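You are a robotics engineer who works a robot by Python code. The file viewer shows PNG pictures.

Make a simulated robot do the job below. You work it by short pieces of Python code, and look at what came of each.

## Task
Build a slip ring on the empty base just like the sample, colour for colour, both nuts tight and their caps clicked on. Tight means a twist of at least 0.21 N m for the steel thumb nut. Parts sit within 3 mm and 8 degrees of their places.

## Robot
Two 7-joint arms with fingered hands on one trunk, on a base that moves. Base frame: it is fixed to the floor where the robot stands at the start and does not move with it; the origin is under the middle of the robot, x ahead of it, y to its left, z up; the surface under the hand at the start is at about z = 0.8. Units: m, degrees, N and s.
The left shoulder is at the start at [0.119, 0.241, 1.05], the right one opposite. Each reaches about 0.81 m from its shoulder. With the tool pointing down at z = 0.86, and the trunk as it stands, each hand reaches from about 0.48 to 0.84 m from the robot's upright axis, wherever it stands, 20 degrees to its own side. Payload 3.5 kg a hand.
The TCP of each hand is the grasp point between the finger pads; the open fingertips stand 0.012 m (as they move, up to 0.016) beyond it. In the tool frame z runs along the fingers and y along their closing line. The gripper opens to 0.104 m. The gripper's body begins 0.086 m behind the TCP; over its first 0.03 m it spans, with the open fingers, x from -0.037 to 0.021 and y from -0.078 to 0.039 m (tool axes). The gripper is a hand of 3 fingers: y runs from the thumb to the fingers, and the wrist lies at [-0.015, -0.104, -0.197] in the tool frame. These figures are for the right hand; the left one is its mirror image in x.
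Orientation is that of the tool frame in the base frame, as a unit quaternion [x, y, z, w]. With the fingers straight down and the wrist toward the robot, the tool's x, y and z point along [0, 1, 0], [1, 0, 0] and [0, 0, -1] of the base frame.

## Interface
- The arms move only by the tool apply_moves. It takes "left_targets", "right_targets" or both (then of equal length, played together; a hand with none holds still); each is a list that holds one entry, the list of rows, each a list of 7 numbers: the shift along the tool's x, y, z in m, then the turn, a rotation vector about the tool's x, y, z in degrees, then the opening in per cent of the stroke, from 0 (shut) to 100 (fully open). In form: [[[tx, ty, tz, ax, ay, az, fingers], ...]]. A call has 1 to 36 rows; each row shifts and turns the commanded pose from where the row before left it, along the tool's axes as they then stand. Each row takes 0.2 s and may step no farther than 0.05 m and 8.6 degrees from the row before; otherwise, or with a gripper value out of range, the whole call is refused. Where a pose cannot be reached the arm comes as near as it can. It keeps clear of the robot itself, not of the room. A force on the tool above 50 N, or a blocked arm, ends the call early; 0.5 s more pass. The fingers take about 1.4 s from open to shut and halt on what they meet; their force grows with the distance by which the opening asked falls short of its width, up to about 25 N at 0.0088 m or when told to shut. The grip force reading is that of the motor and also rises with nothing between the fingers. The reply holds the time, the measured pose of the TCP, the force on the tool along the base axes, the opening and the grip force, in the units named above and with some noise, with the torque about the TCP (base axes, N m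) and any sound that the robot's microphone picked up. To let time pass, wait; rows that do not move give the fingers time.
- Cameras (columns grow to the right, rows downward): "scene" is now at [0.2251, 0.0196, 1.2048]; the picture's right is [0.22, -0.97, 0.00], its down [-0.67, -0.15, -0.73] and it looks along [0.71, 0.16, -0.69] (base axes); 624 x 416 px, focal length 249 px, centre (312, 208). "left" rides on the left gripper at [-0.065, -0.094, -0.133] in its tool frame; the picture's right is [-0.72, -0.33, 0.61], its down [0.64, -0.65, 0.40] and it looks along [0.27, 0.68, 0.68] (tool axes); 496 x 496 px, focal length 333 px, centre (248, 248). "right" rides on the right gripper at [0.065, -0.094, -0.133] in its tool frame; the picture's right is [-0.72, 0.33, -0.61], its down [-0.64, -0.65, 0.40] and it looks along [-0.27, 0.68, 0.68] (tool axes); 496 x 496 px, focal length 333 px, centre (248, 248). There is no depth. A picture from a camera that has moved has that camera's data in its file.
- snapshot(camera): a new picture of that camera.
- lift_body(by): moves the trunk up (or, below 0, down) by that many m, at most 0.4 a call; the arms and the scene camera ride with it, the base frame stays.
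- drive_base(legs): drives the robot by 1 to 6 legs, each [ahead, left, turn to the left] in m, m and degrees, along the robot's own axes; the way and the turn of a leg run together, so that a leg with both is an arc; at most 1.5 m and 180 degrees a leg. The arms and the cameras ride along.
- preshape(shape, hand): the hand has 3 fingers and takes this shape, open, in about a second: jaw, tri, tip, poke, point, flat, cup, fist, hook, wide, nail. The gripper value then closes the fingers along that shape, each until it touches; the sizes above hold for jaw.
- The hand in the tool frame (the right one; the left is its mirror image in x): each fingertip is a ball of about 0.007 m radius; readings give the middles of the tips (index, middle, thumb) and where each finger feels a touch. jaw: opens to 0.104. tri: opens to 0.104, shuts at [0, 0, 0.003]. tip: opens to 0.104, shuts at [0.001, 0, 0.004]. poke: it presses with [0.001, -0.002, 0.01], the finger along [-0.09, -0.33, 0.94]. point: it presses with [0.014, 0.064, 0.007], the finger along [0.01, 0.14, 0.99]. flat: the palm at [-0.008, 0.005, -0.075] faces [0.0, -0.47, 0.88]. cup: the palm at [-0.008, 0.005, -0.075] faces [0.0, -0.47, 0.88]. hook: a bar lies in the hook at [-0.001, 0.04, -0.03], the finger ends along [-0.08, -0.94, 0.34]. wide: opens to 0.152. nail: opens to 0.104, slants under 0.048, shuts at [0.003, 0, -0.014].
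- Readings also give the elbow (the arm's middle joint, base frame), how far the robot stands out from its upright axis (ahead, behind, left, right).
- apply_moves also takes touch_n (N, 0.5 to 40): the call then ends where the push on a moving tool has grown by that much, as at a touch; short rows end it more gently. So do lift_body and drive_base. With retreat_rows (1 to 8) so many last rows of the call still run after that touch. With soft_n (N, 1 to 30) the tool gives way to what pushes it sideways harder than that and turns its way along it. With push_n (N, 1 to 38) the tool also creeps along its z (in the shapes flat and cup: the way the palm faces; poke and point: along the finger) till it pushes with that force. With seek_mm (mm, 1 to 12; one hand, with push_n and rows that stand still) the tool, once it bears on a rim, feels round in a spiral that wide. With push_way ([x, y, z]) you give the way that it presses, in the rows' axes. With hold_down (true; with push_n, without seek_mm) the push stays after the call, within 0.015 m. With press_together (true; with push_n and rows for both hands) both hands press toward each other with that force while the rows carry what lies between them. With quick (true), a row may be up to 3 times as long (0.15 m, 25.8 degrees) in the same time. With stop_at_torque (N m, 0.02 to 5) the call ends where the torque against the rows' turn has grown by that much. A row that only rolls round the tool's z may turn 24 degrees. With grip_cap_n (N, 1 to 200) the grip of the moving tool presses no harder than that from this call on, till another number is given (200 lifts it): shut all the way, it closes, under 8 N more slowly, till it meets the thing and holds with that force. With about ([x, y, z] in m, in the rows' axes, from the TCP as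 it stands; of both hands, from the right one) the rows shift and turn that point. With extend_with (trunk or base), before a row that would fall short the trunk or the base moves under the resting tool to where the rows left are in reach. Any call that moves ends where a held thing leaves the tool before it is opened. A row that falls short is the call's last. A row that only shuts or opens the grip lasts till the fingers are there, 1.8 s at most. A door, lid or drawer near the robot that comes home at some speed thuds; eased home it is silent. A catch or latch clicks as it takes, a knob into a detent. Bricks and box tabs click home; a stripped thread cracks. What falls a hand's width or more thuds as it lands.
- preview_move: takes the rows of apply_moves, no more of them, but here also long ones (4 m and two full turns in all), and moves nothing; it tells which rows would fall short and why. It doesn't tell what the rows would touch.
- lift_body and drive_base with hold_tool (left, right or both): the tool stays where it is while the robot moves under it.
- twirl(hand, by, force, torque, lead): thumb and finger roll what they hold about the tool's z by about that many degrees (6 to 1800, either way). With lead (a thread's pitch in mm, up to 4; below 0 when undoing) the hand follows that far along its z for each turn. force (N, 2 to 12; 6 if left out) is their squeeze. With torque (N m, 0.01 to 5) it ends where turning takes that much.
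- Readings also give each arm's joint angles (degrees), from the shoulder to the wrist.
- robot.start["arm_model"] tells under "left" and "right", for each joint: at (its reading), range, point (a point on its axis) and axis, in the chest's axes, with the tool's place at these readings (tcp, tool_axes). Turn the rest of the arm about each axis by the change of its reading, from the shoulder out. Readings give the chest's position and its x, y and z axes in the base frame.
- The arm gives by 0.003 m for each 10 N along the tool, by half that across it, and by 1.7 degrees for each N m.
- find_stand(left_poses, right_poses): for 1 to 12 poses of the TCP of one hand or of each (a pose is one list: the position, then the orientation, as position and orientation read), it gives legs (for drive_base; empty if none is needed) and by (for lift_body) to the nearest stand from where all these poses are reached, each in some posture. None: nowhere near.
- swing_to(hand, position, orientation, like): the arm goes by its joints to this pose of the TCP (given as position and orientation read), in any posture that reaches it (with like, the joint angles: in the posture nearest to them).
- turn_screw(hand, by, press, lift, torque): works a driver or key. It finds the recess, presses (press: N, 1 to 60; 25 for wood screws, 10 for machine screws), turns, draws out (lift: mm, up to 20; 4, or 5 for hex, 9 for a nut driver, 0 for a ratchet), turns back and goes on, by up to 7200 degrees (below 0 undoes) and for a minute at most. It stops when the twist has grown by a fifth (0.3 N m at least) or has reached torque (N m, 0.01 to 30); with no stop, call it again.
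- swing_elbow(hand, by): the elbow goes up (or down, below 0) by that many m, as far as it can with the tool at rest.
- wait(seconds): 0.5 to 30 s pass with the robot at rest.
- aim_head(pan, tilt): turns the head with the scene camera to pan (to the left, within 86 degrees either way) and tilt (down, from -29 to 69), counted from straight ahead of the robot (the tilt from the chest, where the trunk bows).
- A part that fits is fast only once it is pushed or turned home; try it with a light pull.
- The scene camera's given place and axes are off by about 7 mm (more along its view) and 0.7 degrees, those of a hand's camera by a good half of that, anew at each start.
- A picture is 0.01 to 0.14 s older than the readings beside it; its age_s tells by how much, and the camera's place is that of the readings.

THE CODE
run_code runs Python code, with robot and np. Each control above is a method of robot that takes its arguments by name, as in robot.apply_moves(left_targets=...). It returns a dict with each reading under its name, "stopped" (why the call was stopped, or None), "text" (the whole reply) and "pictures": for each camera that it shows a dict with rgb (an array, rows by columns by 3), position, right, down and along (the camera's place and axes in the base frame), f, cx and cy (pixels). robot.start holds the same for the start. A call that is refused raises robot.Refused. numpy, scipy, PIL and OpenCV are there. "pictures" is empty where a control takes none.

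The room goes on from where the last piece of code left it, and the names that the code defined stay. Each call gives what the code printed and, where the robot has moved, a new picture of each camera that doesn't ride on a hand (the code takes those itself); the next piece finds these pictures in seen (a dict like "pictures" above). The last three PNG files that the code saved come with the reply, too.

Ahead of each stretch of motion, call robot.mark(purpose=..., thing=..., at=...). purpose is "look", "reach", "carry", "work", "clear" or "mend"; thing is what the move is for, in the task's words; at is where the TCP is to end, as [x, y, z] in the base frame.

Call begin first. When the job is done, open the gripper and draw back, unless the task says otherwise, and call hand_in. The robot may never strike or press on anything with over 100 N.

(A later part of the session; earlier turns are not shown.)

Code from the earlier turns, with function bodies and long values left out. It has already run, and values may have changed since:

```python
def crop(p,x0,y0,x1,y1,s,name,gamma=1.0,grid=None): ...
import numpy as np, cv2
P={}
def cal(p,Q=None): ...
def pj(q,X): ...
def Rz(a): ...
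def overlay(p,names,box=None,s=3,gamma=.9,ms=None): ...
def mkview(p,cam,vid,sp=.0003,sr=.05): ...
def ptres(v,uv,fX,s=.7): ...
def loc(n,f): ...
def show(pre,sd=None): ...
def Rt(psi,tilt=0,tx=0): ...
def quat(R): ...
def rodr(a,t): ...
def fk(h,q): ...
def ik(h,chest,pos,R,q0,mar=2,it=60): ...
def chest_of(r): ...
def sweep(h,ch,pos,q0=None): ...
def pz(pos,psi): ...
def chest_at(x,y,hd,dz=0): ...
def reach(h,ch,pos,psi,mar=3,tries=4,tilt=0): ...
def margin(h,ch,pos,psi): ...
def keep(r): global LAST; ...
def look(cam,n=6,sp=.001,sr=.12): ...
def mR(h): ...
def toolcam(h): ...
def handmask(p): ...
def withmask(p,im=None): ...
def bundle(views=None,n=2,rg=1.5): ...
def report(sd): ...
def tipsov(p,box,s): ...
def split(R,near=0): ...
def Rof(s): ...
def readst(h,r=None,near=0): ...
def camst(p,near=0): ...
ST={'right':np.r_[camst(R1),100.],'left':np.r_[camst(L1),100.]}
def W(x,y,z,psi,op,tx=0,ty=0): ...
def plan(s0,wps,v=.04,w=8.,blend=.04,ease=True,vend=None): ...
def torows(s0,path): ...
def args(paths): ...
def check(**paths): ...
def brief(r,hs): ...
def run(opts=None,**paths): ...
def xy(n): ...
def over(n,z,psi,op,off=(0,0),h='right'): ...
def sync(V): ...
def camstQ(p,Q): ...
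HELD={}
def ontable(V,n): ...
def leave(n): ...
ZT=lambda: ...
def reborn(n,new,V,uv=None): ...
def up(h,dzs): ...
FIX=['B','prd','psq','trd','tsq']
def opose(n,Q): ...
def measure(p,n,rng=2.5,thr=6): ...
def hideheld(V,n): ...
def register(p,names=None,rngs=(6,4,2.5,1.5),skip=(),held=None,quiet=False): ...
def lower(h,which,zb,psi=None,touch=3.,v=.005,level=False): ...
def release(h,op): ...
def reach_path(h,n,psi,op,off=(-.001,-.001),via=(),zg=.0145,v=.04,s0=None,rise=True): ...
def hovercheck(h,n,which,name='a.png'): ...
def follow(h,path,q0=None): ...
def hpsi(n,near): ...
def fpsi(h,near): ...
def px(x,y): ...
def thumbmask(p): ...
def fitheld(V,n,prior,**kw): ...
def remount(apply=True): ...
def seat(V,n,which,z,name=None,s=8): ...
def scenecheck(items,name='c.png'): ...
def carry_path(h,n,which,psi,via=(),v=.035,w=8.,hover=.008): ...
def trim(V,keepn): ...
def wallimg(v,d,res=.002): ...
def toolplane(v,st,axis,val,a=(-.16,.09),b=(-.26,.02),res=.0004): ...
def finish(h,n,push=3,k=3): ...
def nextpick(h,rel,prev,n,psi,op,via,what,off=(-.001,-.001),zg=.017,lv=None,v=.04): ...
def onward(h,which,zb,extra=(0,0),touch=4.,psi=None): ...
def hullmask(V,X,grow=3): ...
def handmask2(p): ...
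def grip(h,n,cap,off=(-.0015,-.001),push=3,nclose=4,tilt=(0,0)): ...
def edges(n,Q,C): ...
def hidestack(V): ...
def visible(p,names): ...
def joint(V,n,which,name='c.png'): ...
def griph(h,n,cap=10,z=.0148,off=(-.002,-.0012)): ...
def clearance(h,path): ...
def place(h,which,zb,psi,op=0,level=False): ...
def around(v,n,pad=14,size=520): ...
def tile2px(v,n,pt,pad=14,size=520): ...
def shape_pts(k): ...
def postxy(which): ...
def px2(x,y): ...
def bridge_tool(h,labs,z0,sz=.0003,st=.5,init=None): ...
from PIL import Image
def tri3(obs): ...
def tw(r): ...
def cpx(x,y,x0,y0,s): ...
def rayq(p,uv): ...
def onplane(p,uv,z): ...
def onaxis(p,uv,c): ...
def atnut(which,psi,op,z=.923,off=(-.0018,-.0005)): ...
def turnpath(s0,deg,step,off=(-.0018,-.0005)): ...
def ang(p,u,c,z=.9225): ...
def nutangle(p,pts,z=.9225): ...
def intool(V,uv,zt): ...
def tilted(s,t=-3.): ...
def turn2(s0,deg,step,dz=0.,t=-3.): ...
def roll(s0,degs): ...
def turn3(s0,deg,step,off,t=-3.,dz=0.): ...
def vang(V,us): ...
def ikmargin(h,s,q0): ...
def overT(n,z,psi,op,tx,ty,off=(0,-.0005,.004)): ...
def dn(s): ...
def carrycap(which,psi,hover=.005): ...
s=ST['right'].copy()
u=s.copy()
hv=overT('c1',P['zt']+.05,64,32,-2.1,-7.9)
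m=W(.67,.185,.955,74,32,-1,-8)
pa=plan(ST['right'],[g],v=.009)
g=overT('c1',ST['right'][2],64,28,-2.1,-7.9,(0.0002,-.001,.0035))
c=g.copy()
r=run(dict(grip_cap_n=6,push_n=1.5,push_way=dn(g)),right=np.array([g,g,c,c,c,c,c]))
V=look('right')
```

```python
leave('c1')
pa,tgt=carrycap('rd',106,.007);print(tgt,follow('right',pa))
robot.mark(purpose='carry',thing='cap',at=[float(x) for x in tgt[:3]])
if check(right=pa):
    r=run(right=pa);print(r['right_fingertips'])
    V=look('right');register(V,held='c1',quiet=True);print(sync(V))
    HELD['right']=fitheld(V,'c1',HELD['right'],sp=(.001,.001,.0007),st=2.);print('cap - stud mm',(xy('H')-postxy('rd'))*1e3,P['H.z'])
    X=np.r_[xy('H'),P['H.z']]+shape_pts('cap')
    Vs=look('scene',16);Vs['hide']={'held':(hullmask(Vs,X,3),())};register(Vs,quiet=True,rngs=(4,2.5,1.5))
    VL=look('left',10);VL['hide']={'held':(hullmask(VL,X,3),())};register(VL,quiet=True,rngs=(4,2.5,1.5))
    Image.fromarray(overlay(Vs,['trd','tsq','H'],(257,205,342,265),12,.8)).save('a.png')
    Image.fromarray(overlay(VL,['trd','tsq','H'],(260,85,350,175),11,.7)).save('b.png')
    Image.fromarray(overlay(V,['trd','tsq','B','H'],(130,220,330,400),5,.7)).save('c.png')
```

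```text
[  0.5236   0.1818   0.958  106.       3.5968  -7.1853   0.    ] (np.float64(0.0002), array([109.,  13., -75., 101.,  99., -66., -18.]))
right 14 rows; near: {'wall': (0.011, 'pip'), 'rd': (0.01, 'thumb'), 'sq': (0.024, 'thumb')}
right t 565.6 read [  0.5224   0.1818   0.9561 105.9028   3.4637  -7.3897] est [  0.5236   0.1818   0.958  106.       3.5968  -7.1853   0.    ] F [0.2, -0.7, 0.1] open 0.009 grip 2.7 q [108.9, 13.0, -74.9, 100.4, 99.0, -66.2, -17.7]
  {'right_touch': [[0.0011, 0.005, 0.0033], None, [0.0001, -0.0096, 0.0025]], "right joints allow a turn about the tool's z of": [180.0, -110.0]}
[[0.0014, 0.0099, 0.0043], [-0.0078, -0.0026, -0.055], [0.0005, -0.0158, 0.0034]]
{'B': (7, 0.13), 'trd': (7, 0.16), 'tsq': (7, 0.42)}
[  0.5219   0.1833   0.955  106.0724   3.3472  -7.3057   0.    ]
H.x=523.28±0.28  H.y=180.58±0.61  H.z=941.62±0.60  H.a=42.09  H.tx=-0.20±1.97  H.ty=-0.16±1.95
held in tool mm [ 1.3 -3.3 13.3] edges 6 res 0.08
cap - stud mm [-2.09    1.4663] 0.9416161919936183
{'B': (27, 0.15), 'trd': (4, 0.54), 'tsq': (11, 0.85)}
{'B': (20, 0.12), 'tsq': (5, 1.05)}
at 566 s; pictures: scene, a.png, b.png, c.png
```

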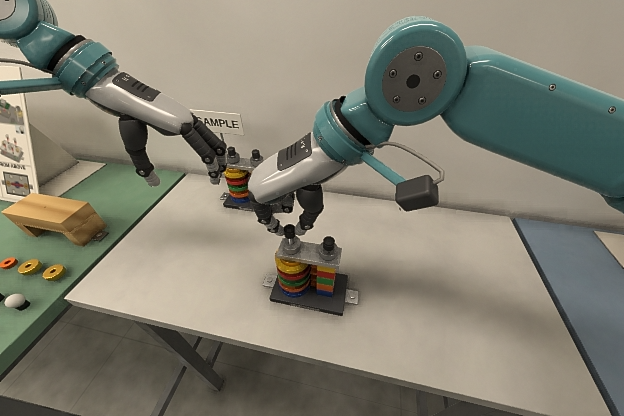

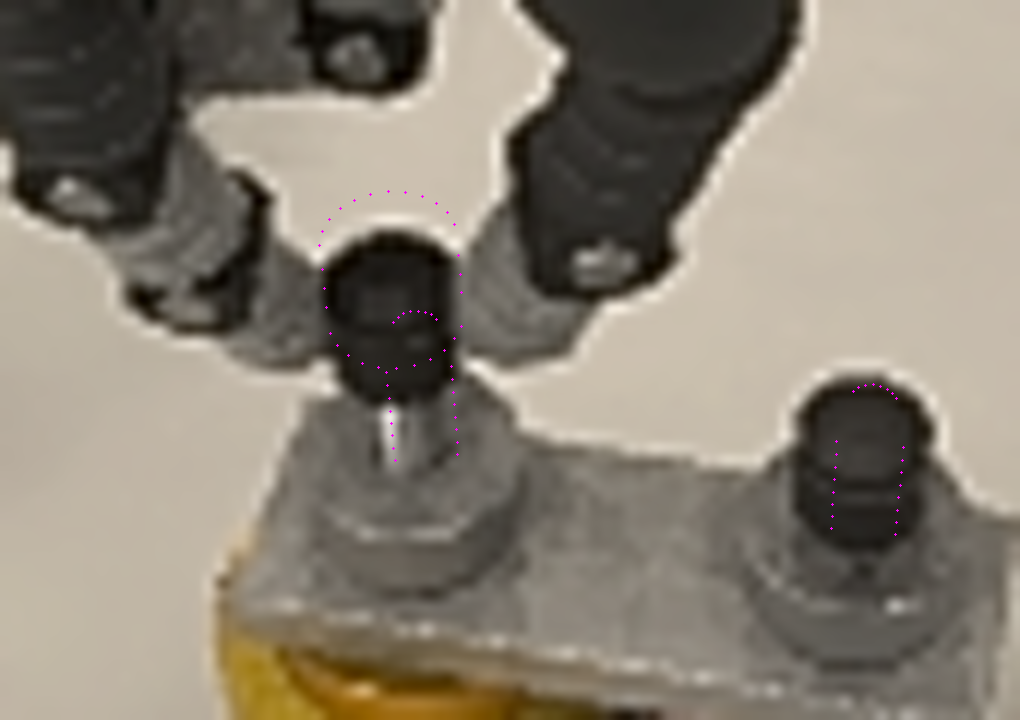

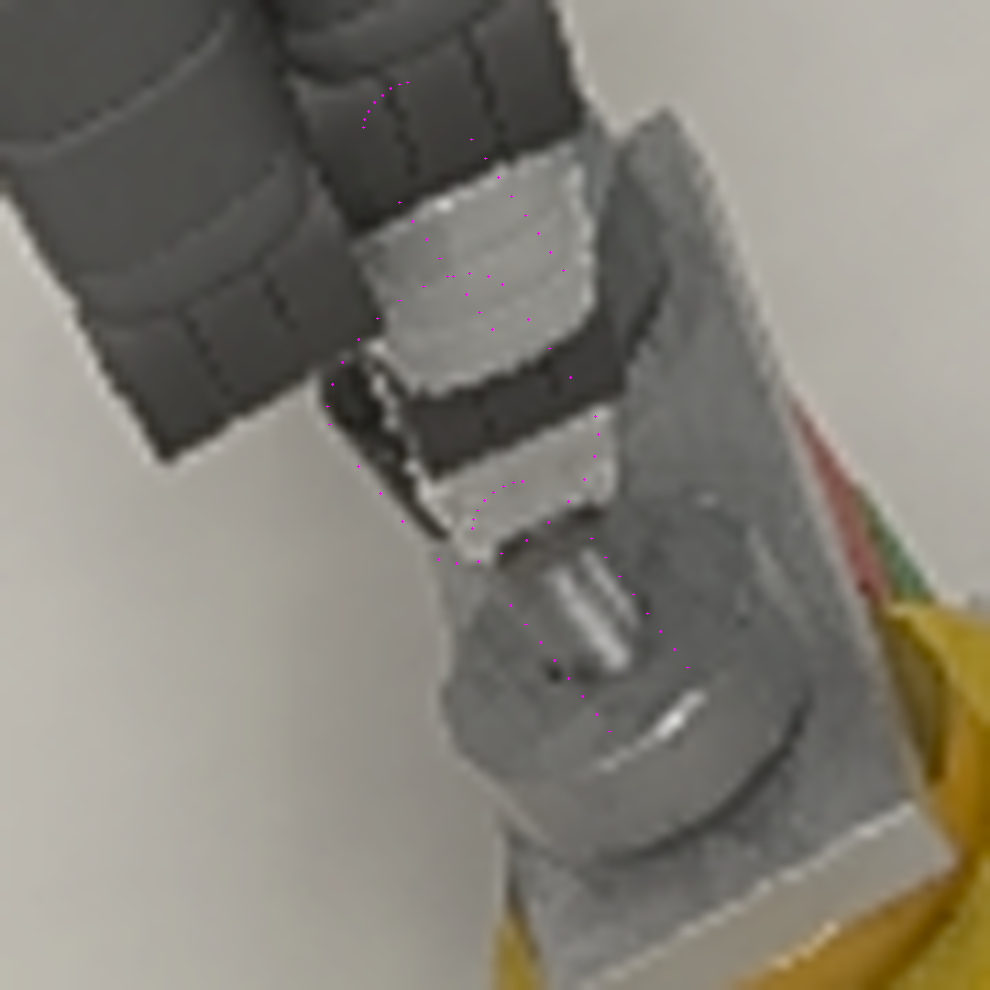

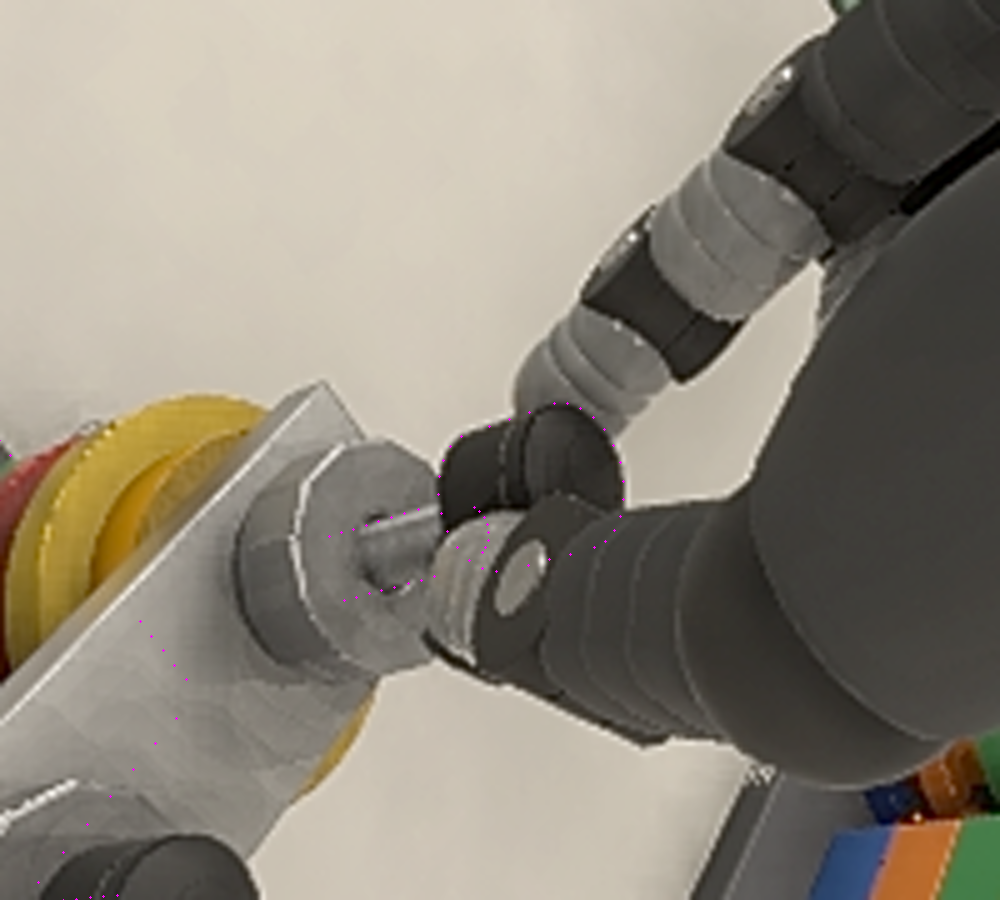

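```python
FIX.remove('tsq')
V=look('right',12);register(V,held='c1',quiet=False);print(sync(V))
HELD['right']=fitheld(V,'c1',HELD['right'],sp=(.001,.001,.0007),st=2.);print('cap - stud mm',(xy('H')-postxy('rd'))*1e3,P['H.z'])
X=np.r_[xy('H'),P['H.z']]+shape_pts('cap')
Vs=look('scene',16);Vs['hide']={'held':(hullmask(Vs,X,3),())};register(Vs,names=['B'],quiet=False,rngs=(2.5,1.5))
VL=look('left',10);VL['hide']={'held':(hullmask(VL,X,3),())};register(VL,names=['B'],quiet=False,rngs=(2.5,1.5))
def marks(v,box,s,name,g=.7):
    im=overlay(v,['trd','H'],box,s,g).copy();q=cal(v)
    for w in('rd','sq'):
        for t in np.linspace(0,2*np.pi,36,endpoint=False):
            u=pj(q,np.r_[postxy(w)+.0136*np.array([np.cos(t),np.sin(t)]),.9225]);cv2.circle(im,(int((u[0]-box[0]+.5)*s),int((u[1]-box[1]+.5)*s)),1,(0,255,255),-1)
    Image.fromarray(im).save(name)
marks(Vs,(262,210,342,265),12,'a.png',.8);marks(VL,(275,100,350,175),13,'b.png');marks(V,(160,270,280,370),8,'c.png')
```

```text
R228.p0=-0.73±0.47  R228.r0=-0.07±0.10  R228.p1=-0.45±0.68  R228.r1=0.02±0.09  R228.p2=-0.48±0.87  R228.r2=0.03±0.11
{'B': (7, 0.12), 'trd': (7, 0.13)}
[  0.5219   0.1833   0.955  106.0714   3.3467  -7.3053   0.    ]
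H.x=523.23±0.28  H.y=180.59±0.61  H.z=941.60±0.60  H.a=42.09  H.tx=-0.13±1.97  H.ty=-0.13±1.95
held in tool mm [ 1.3 -3.2 13.3] edges 6 res 0.04
cap - stud mm [-2.1324  1.4743] 0.941601860903243
S229.p0=0.13±0.74  S229.r0=0.01±0.09  S229.p1=0.20±0.71  S229.r1=-0.00±0.09  S229.p2=-0.24±0.87  S229.r2=0.02±0.11
{'B': (28, 0.1)}
L230.p0=0.05±0.68  L230.r0=-0.01±0.09  L230.p1=0.37±0.67  L230.r1=-0.00±0.10  L230.p2=0.24±0.84  L230.r2=0.02±0.11
{'B': (20, 0.12)}
at 566 s; pictures: a.png, b.png, c.png
```

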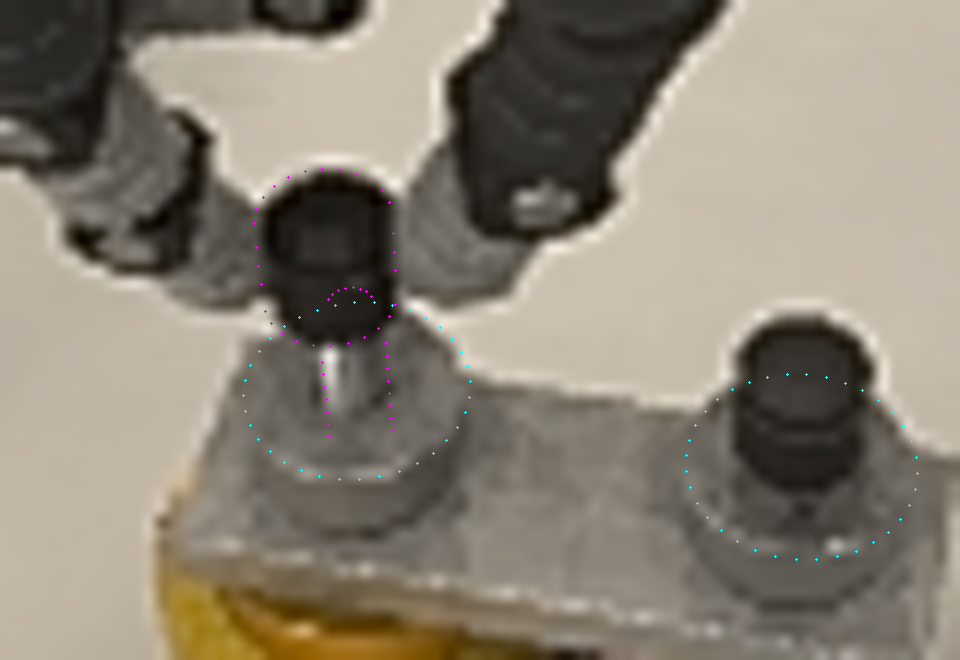

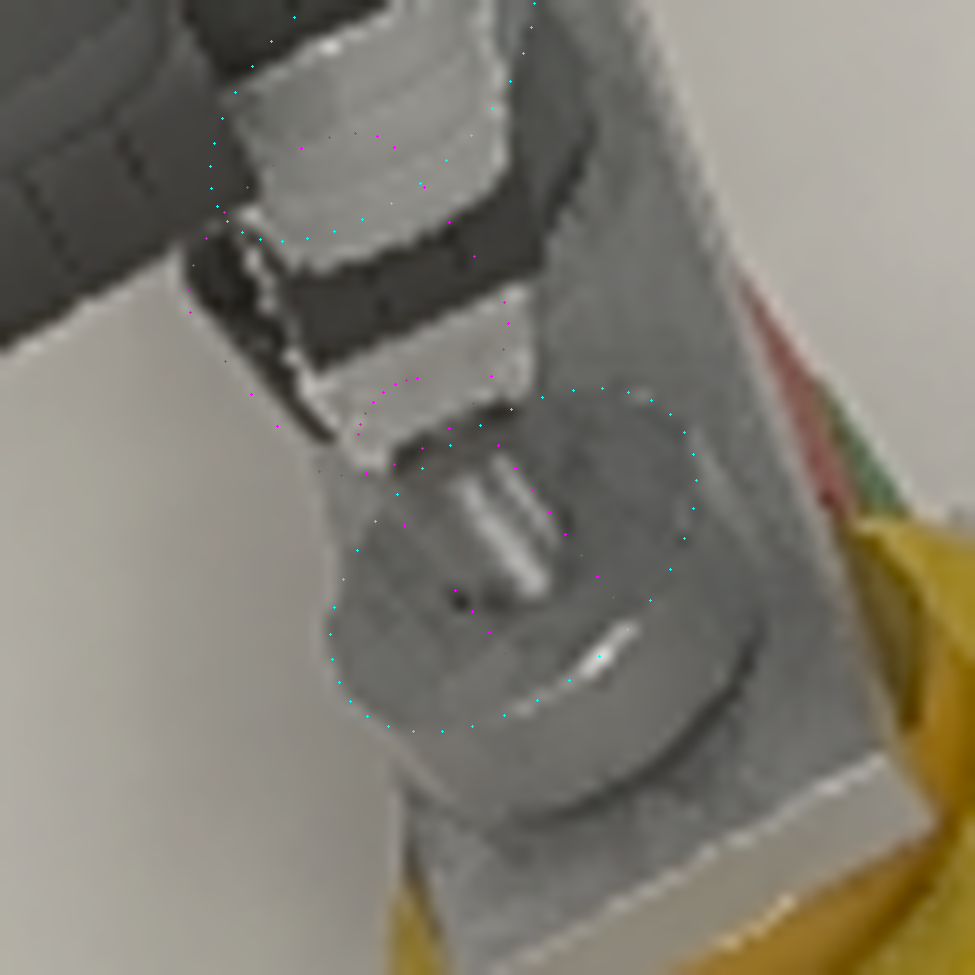

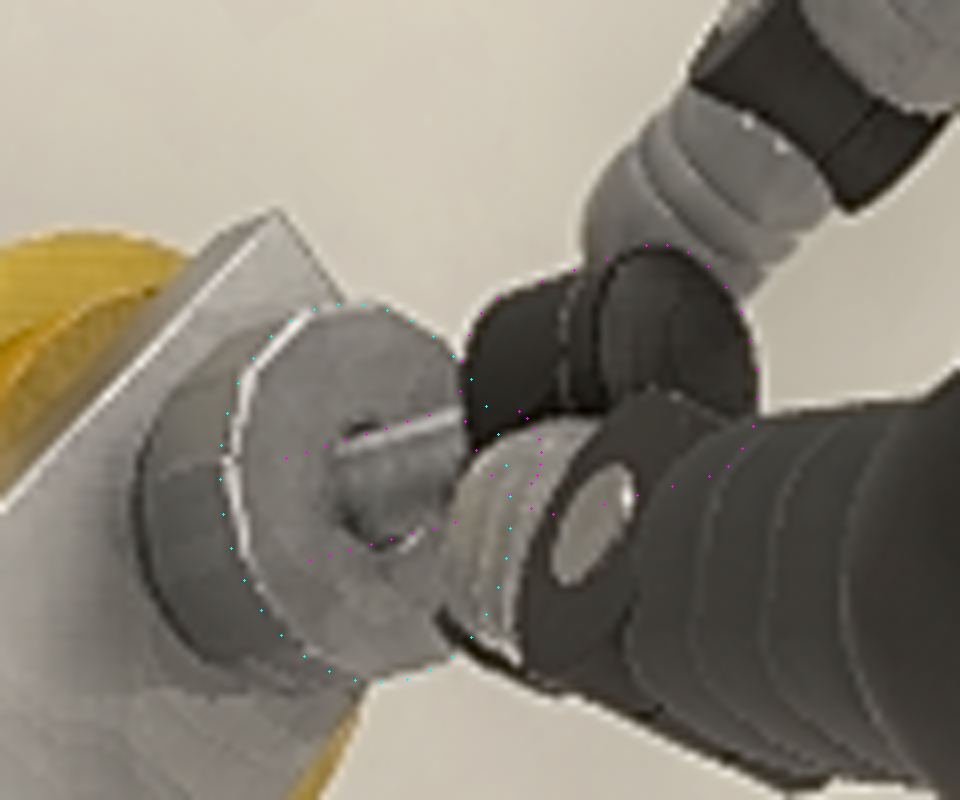

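```python
a=ST['right'].copy();a[:2]+=[.0021,-.001];a[2]-=.001
b=a.copy();b[2]-=.0135
pa=np.vstack([[a],[a],plan(a,[b],v=.0018,ease=False)])
robot.mark(purpose='carry',thing='cap',at=[float(x) for x in b[:3]])
r=run(dict(touch_n=3.,grip_cap_n=9),right=pa);print(r['right_fingertips'])
V=look('right');register(V,held='c1',quiet=True);print(camst(V,106))
Vs=look('scene',16)
crop(Vs,262,210,342,265,12,'a.png',.8);crop(V,130,220,330,400,5,'c.png',.7);
```

```text
right t 568.2 read [  0.5251   0.1827   0.9417 105.9028   3.4637  -7.3897] est [  0.524    0.1823   0.9405 106.0714   3.3467  -7.3053   0.    ] F [-0.5, -1.4, 1.5] open 0.0108 grip 3.8 q [107.2, 13.1, -75.8, 100.5, 97.4, -65.2, -18.2]
  {'right_touch': [[0.0021, 0.005, 0.0032], None, [0.0004, -0.0108, 0.0023]], "right joints allow a turn about the tool's z of": [180.0, -110.0]}
[[0.0018, 0.0085, 0.0039], [-0.0078, -0.0026, -0.055], [0.0005, -0.0158, 0.0034]]
{'B': (7, 0.1)}
[  0.5243   0.1841   0.9411 106.146    3.3296  -7.2886]
at 568 s; pictures: scene, a.png, c.png
```

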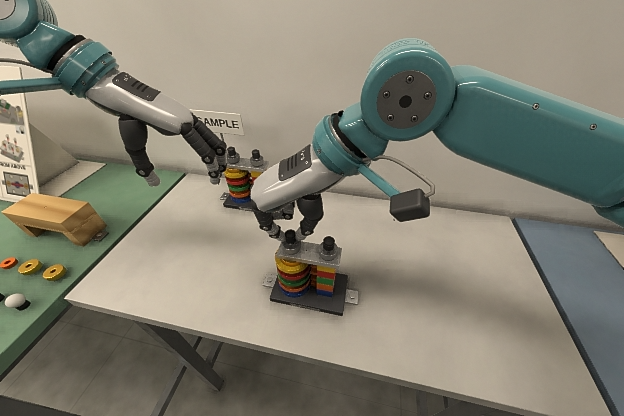

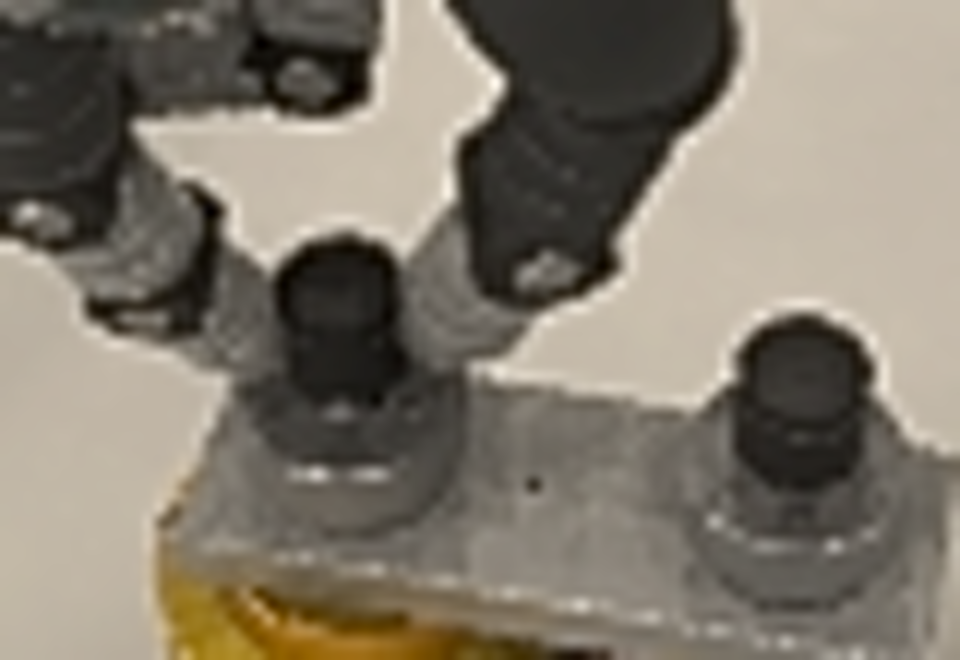

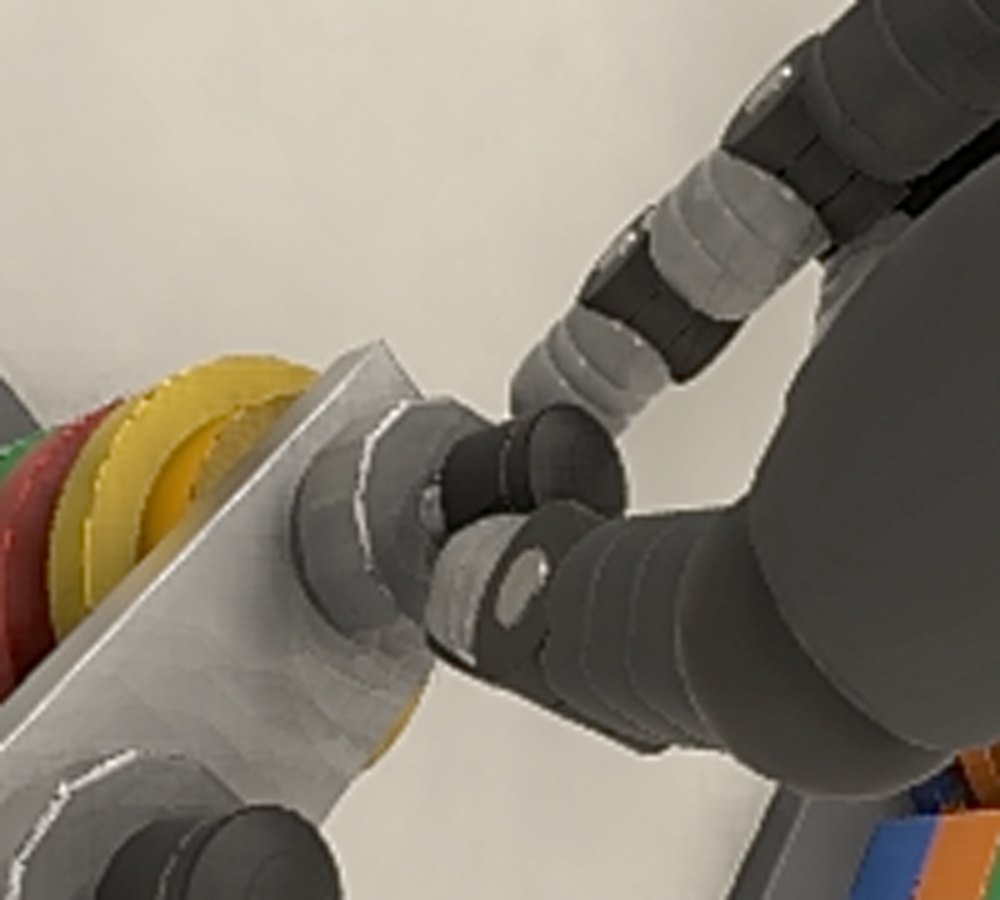

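```python
g=ST['right'].copy();g[:2]+=[-.0002,-.0006]
robot.mark(purpose='work',thing='cap',at=[float(g[0]),float(g[1]),.937])
r=run(dict(grip_cap_n=17),right=np.array([g]*4));print(r['right_fingertips'])
if r['right_gripper_force']>12:
    g=ST['right'].copy()
    r=run(dict(push_n=14,push_way=dn(g)),right=np.array([g]*7));tw(r)
V=look('right');register(V,held='c1',quiet=True);print(camst(V,106))
Vs=look('scene',16)
crop(Vs,262,210,342,265,12,'a.png',.8);crop(V,130,220,330,400,5,'c.png',.7);
```

```text
right t 569.1 read [  0.5252   0.1826   0.9417 105.9028   3.4637  -7.3897] est [  0.5238   0.1817   0.9405 106.0714   3.3467  -7.3053   0.    ] F [-0.2, -0.2, 1.6] open 0.0085 grip 7.3 q [107.2, 13.1, -75.8, 100.5, 97.5, -65.2, -18.2]
  {'left_mean force': [-0.07, -0.35, 0.05], 'right_mean force': [0.31, -0.46, 0.79], 'right_touch': [[0.0012, 0.0049, 0.0027], None, [0.0007, -0.0112, 0.0024]], "right joints allow a turn about the tool's z of": [180.0, -110.0]}
[[0.0007, 0.0093, 0.0043], [-0.0085, -0.0016, -0.0578], [0.0013, -0.0161, 0.0031]]
{'B': (7, 0.09), 'trd': (1, 0.31)}
[  0.5244   0.184    0.941  106.1345   3.3166  -7.2796]
at 569 s; pictures: scene, a.png, c.png
```

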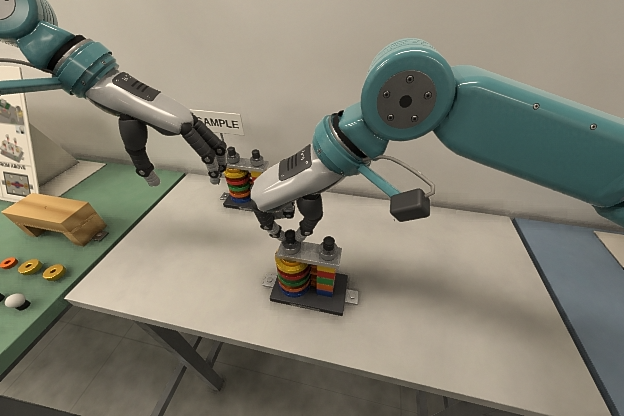

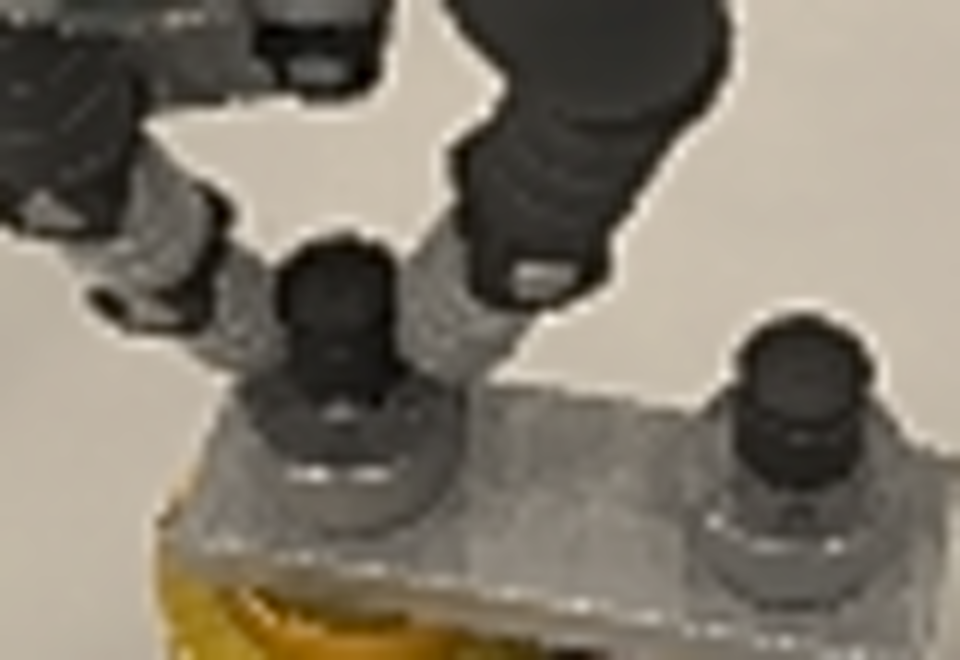

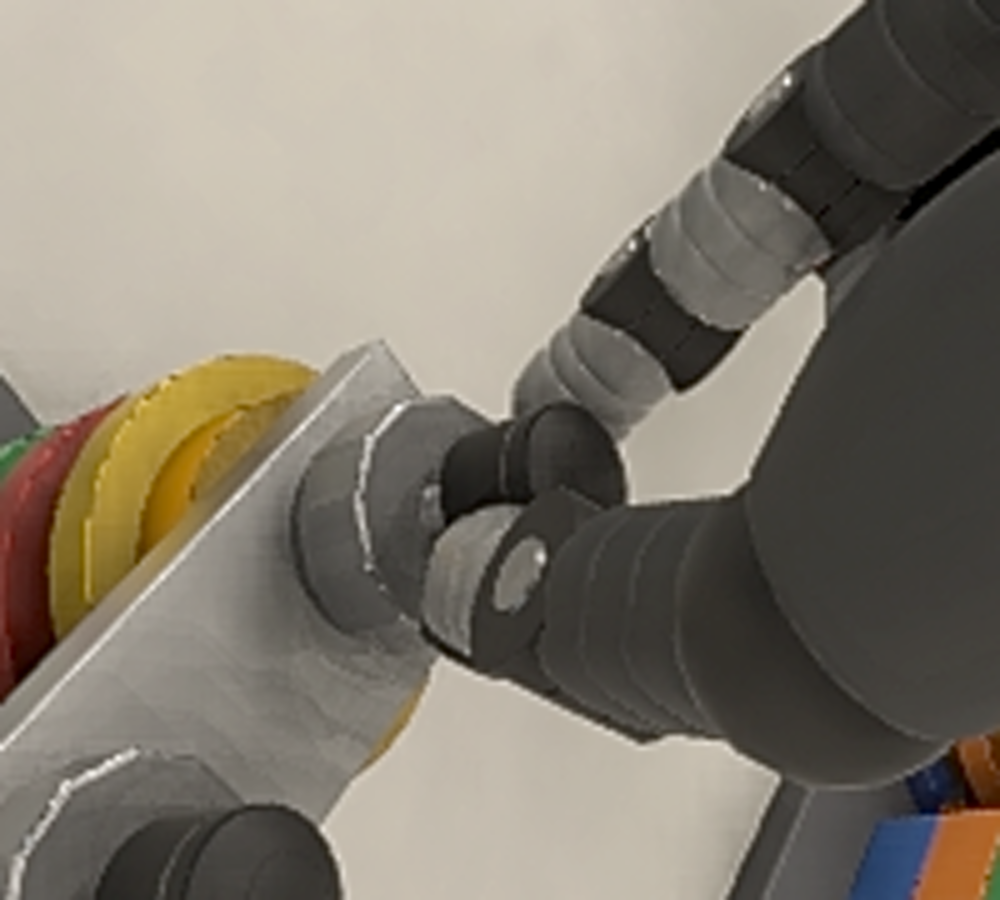

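```python
g=ST['right'].copy()
r=run(dict(grip_cap_n=40),right=np.array([g]*3));print(r['right_fingertips'])
if 13<r['right_gripper_force']<21:
    r=run(dict(push_n=14,push_way=dn(g)),right=np.array([g]*7));tw(r)
V=look('right');register(V,held='c1',quiet=True);print(camst(V,106))
Vs=look('scene',16)
crop(Vs,262,210,342,265,12,'a.png',.8);crop(V,130,220,330,400,5,'c.png',.7);
```

```text
right t 570.1 read [  0.5248   0.1823   0.9413 105.9028   3.4637  -7.3897] est [  0.5238   0.1817   0.9405 106.0714   3.3467  -7.3053   0.    ] F [0.2, -0.4, -0.7] open 0.0094 grip 11.4 q [107.2, 13.2, -75.8, 100.7, 97.4, -65.2, -18.1]
  {'left_mean force': [-0.11, -0.03, 0.1], 'right_mean force': [0.2, -0.78, 0.43], 'right_touch': [[0.0005, 0.005, 0.0028], None, [0.0003, -0.0107, 0.0019]], "right joints allow a turn about the tool's z of": [180.0, -110.0]}
[[0.0007, 0.0093, 0.0043], [-0.0085, -0.0016, -0.0578], [-0.0005, -0.0147, 0.0028]]
{'B': (7, 0.12), 'trd': (1, 0.15)}
[  0.5239   0.1837   0.9406 106.1213   3.3188  -7.2798]
at 570 s; pictures: scene, a.png, c.png
```

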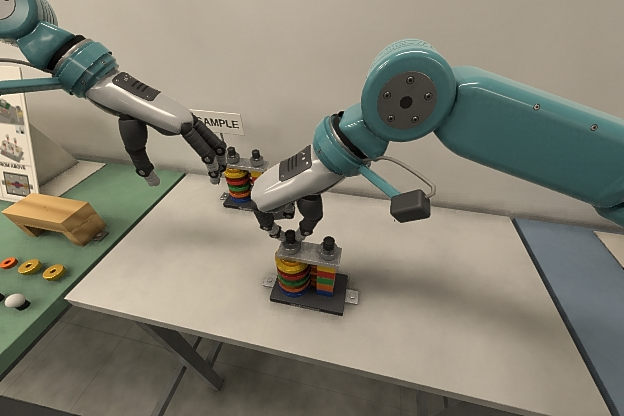

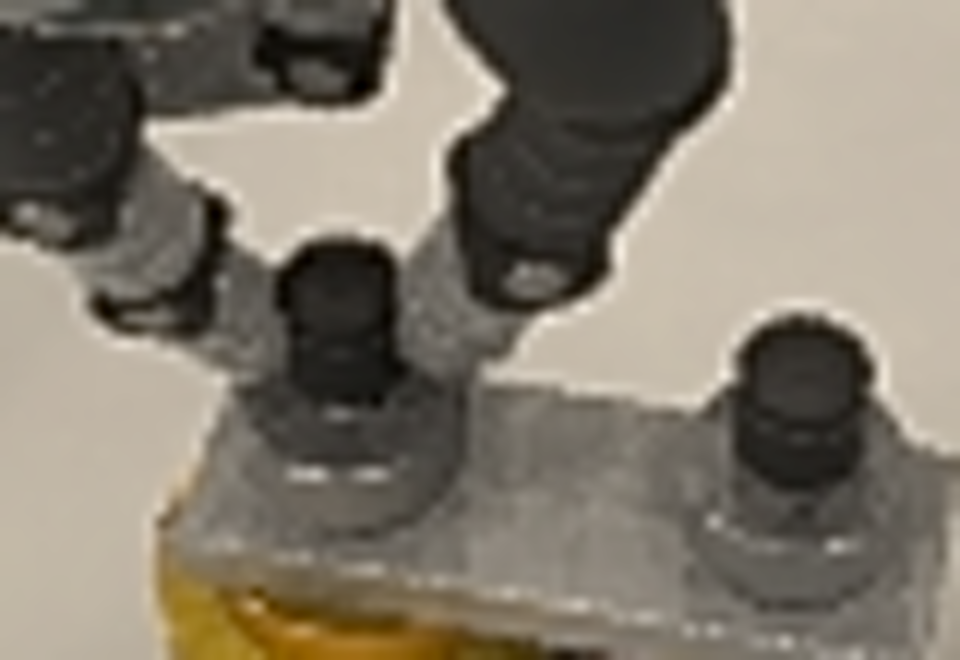

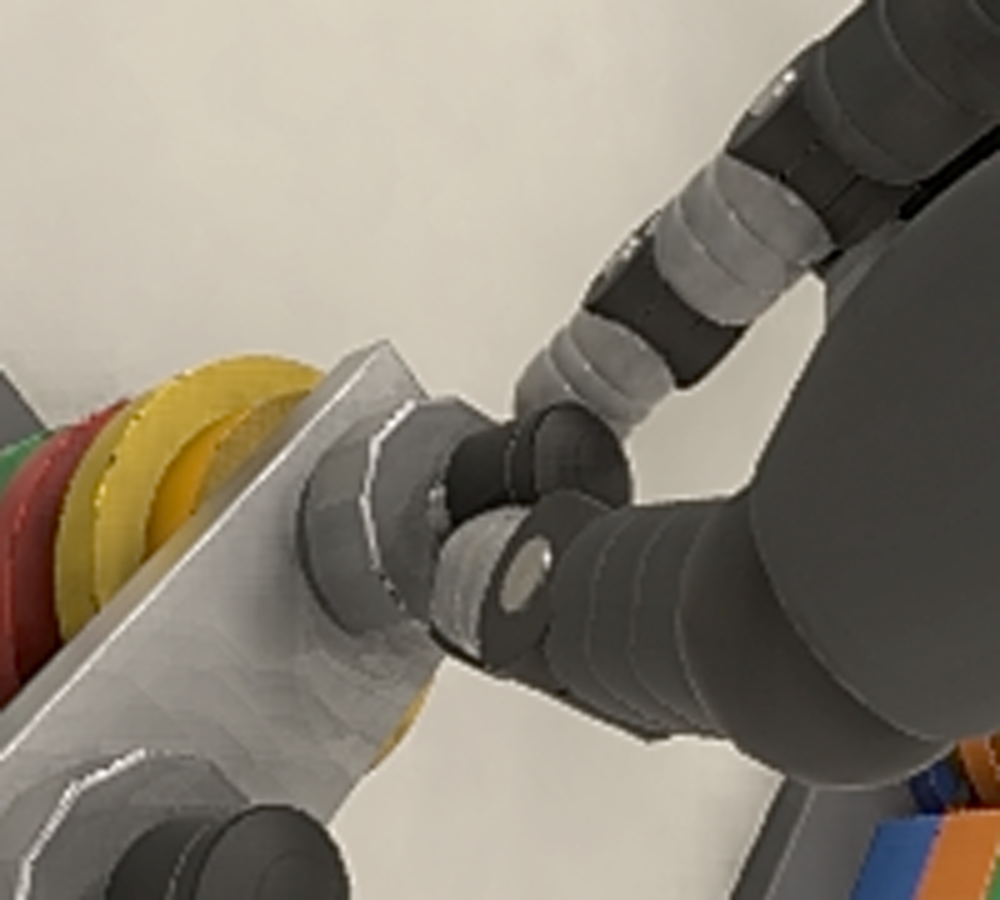

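```python
g=ST['right'].copy()
r=run(dict(push_n=13.5,push_way=dn(g)),right=np.array([g]*6));tw(r)
V=look('right');register(V,held='c1',quiet=True);print(camst(V,106))
Vs=look('scene',16)
crop(Vs,262,210,342,265,12,'a.png',.8);crop(V,130,220,330,400,5,'c.png',.7);
```

```text
right t 571.4 read [  0.5254   0.1822   0.9378 105.9028   3.7221  -7.5842] est [  0.5254   0.1822   0.9378 105.9028   3.7221  -7.5842   0.    ] F [0.4, -3.7, 13.1] open 0.0077 grip 24.9 q [106.6, 13.4, -76.1, 101.2, 96.6, -64.6, -18.0]
  {'left_mean force': [0.11, 0.14, -0.06], 'right_mean force': [1.01, -2.08, 10.24], 'right_touch': [[0.0003, 0.0043, 0.0027], None, [-0.0012, -0.0114, 0.0033]], "right joints allow a turn about the tool's z of": [180.0, -110.0], 'heard': 'snap'}
time_s: 571.4
right_position: [0.5254, 0.1822, 0.9378]
right_orientation: [-0.138, 0.988, 0.023, 0.07]
right_contact_force: [0.4, -3.7, 13.1]
right_mean force: [1.01, -2.08, 10.24]
right_ft_torque: [-0.04, -0.02, -0.02]
right_opening: 0.0077
right_gripper_force: 24.9
right_shape: tip
right_fingertips: [[0.0005, 0.0067, 0.004], [-0.0085, -0.0016, -0.0578], [-0.0018, -0.0157, 0.0034]]
right_touch: [[0.0003, 0.0043, 0.0027], -, [-0.0012, -0.0114, 0.0033]]
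right_joint angles: [106.6, 13.4, -76.1, 101.2, 96.6, -64.6, -18.0]
right_elbow: [0.5219, -0.1966, 1.0654]
right joints allow a turn about the tool's z of: [180.0, -110.0]
heard: snap
{'B': (8, 0.07)}
[  0.5241   0.1839   0.9361 105.925    3.6716  -7.5142]
at 571 s; pictures: scene, a.png, c.png
```

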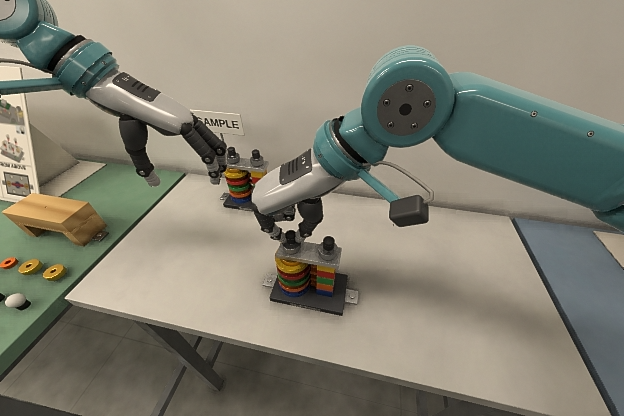

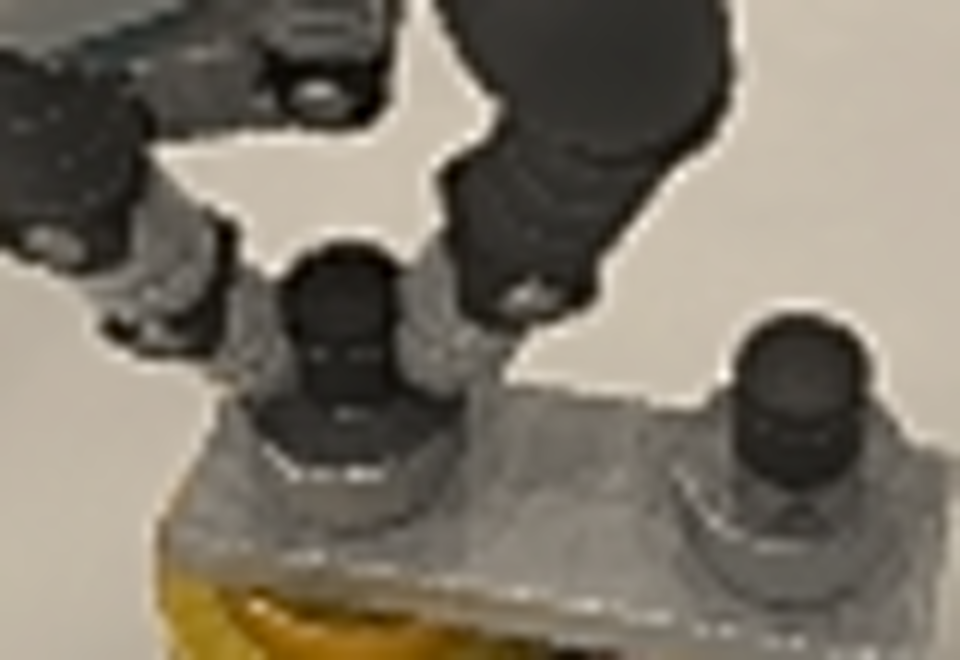

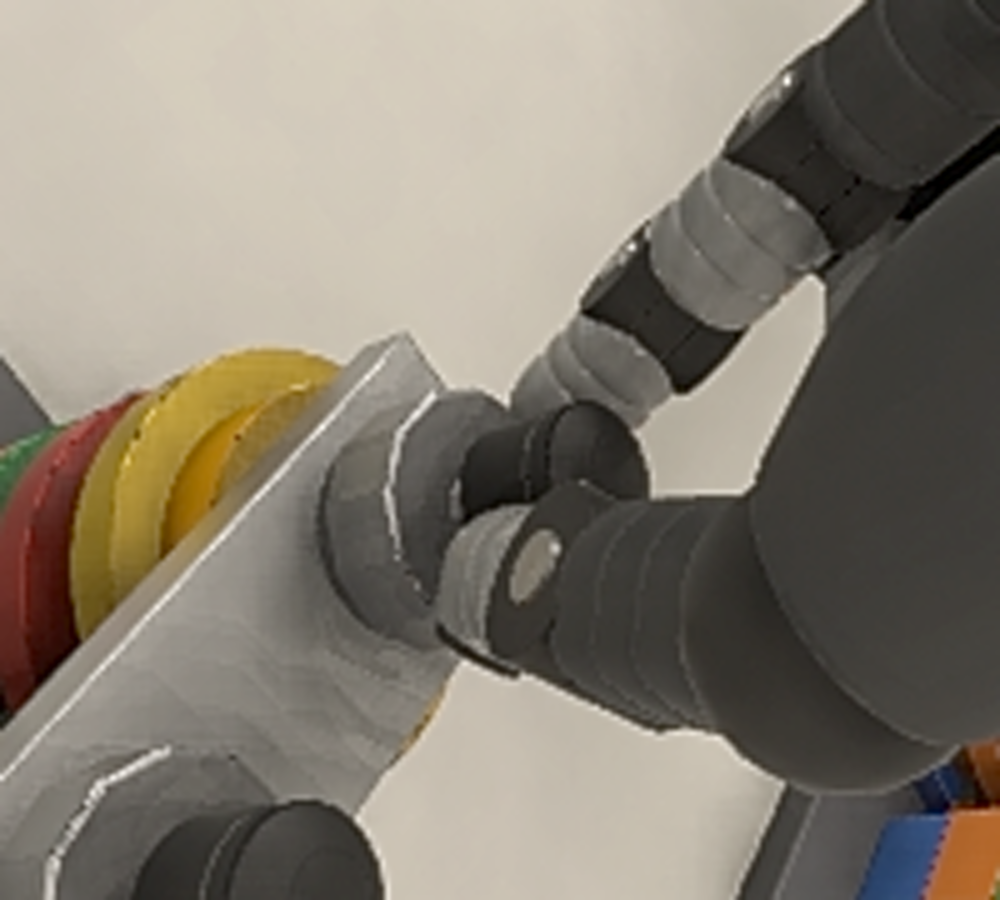

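```python
robot.mark(purpose='clear',thing='cap',at=[0.52,-0.03,1.02])
r=release('right',32)
print(r.get('heard'),r['right_fingertips'])
s=ST['right'].copy()
u1=s.copy();u1[2]+=.022
u=s.copy();u[2]=1.0;u[6]=45
e=W(.52,-.04,1.03,80,75)
pa=np.vstack([[u1],plan(u1,[u,e],v=.035,w=8,blend=.03)])
if r['right_opening']>.028 and check(right=pa):
    r=run(right=pa)
Vs=look('scene',20);register(Vs,names=['B'],quiet=True,rngs=(2.5,1.5))
crop(Vs,200,130,380,330,5,'a.png',.8)
VL=look('left',12);register(VL,names=['B'],quiet=True,rngs=(2.5,1.5));crop(VL,260,60,430,270,5,'b.png',.7)
V=look('right',10);Image.fromarray(V['rgb']).resize((992,992),Image.BICUBIC).save('c.png')
```

```text
right t 573.9 read [  0.5257   0.1815   0.938  105.9028   3.7221  -7.5842] est [  0.5254   0.1822   0.9378 105.9028   3.7221  -7.5842  32.    ] F [0.0, 0.1, 0.3] open 0.0353 grip 0.0 q [106.7, 13.5, -75.8, 101.2, 96.7, -64.8, -18.0]
  {'left_mean force': [0.14, 0.03, -0.02], 'right_mean force': [-0.14, 0.05, 0.48], "right joints allow a turn about the tool's z of": [180.0, -110.0]}
None [[0.0, 0.0239, 0.0046], [-0.0092, -0.0041, -0.0484], [0.0004, -0.0249, 0.003]]
right 10 rows; near: {'rd': (0.014, 'thumb'), 'sq': (0.022, 'thumb')}
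right t 576.4 read [ 0.5175 -0.0395  1.0233 80.2442 -0.1142  0.0097] est [ 0.5175 -0.0395  1.0233 80.2442 -0.1142  0.0097 75.    ] F [-0.6, 0.3, 0.4] open 0.077 grip 0.0 q [113.4, 51.6, -62.8, 119.6, 114.0, -78.8, -3.0]
  {"right joints allow a turn about the tool's z of": [210.0, -160.0]}
{'B': (28, 0.11)}
{'B': (20, 0.12)}
at 576 s; pictures: scene, a.png, b.png, c.png
```

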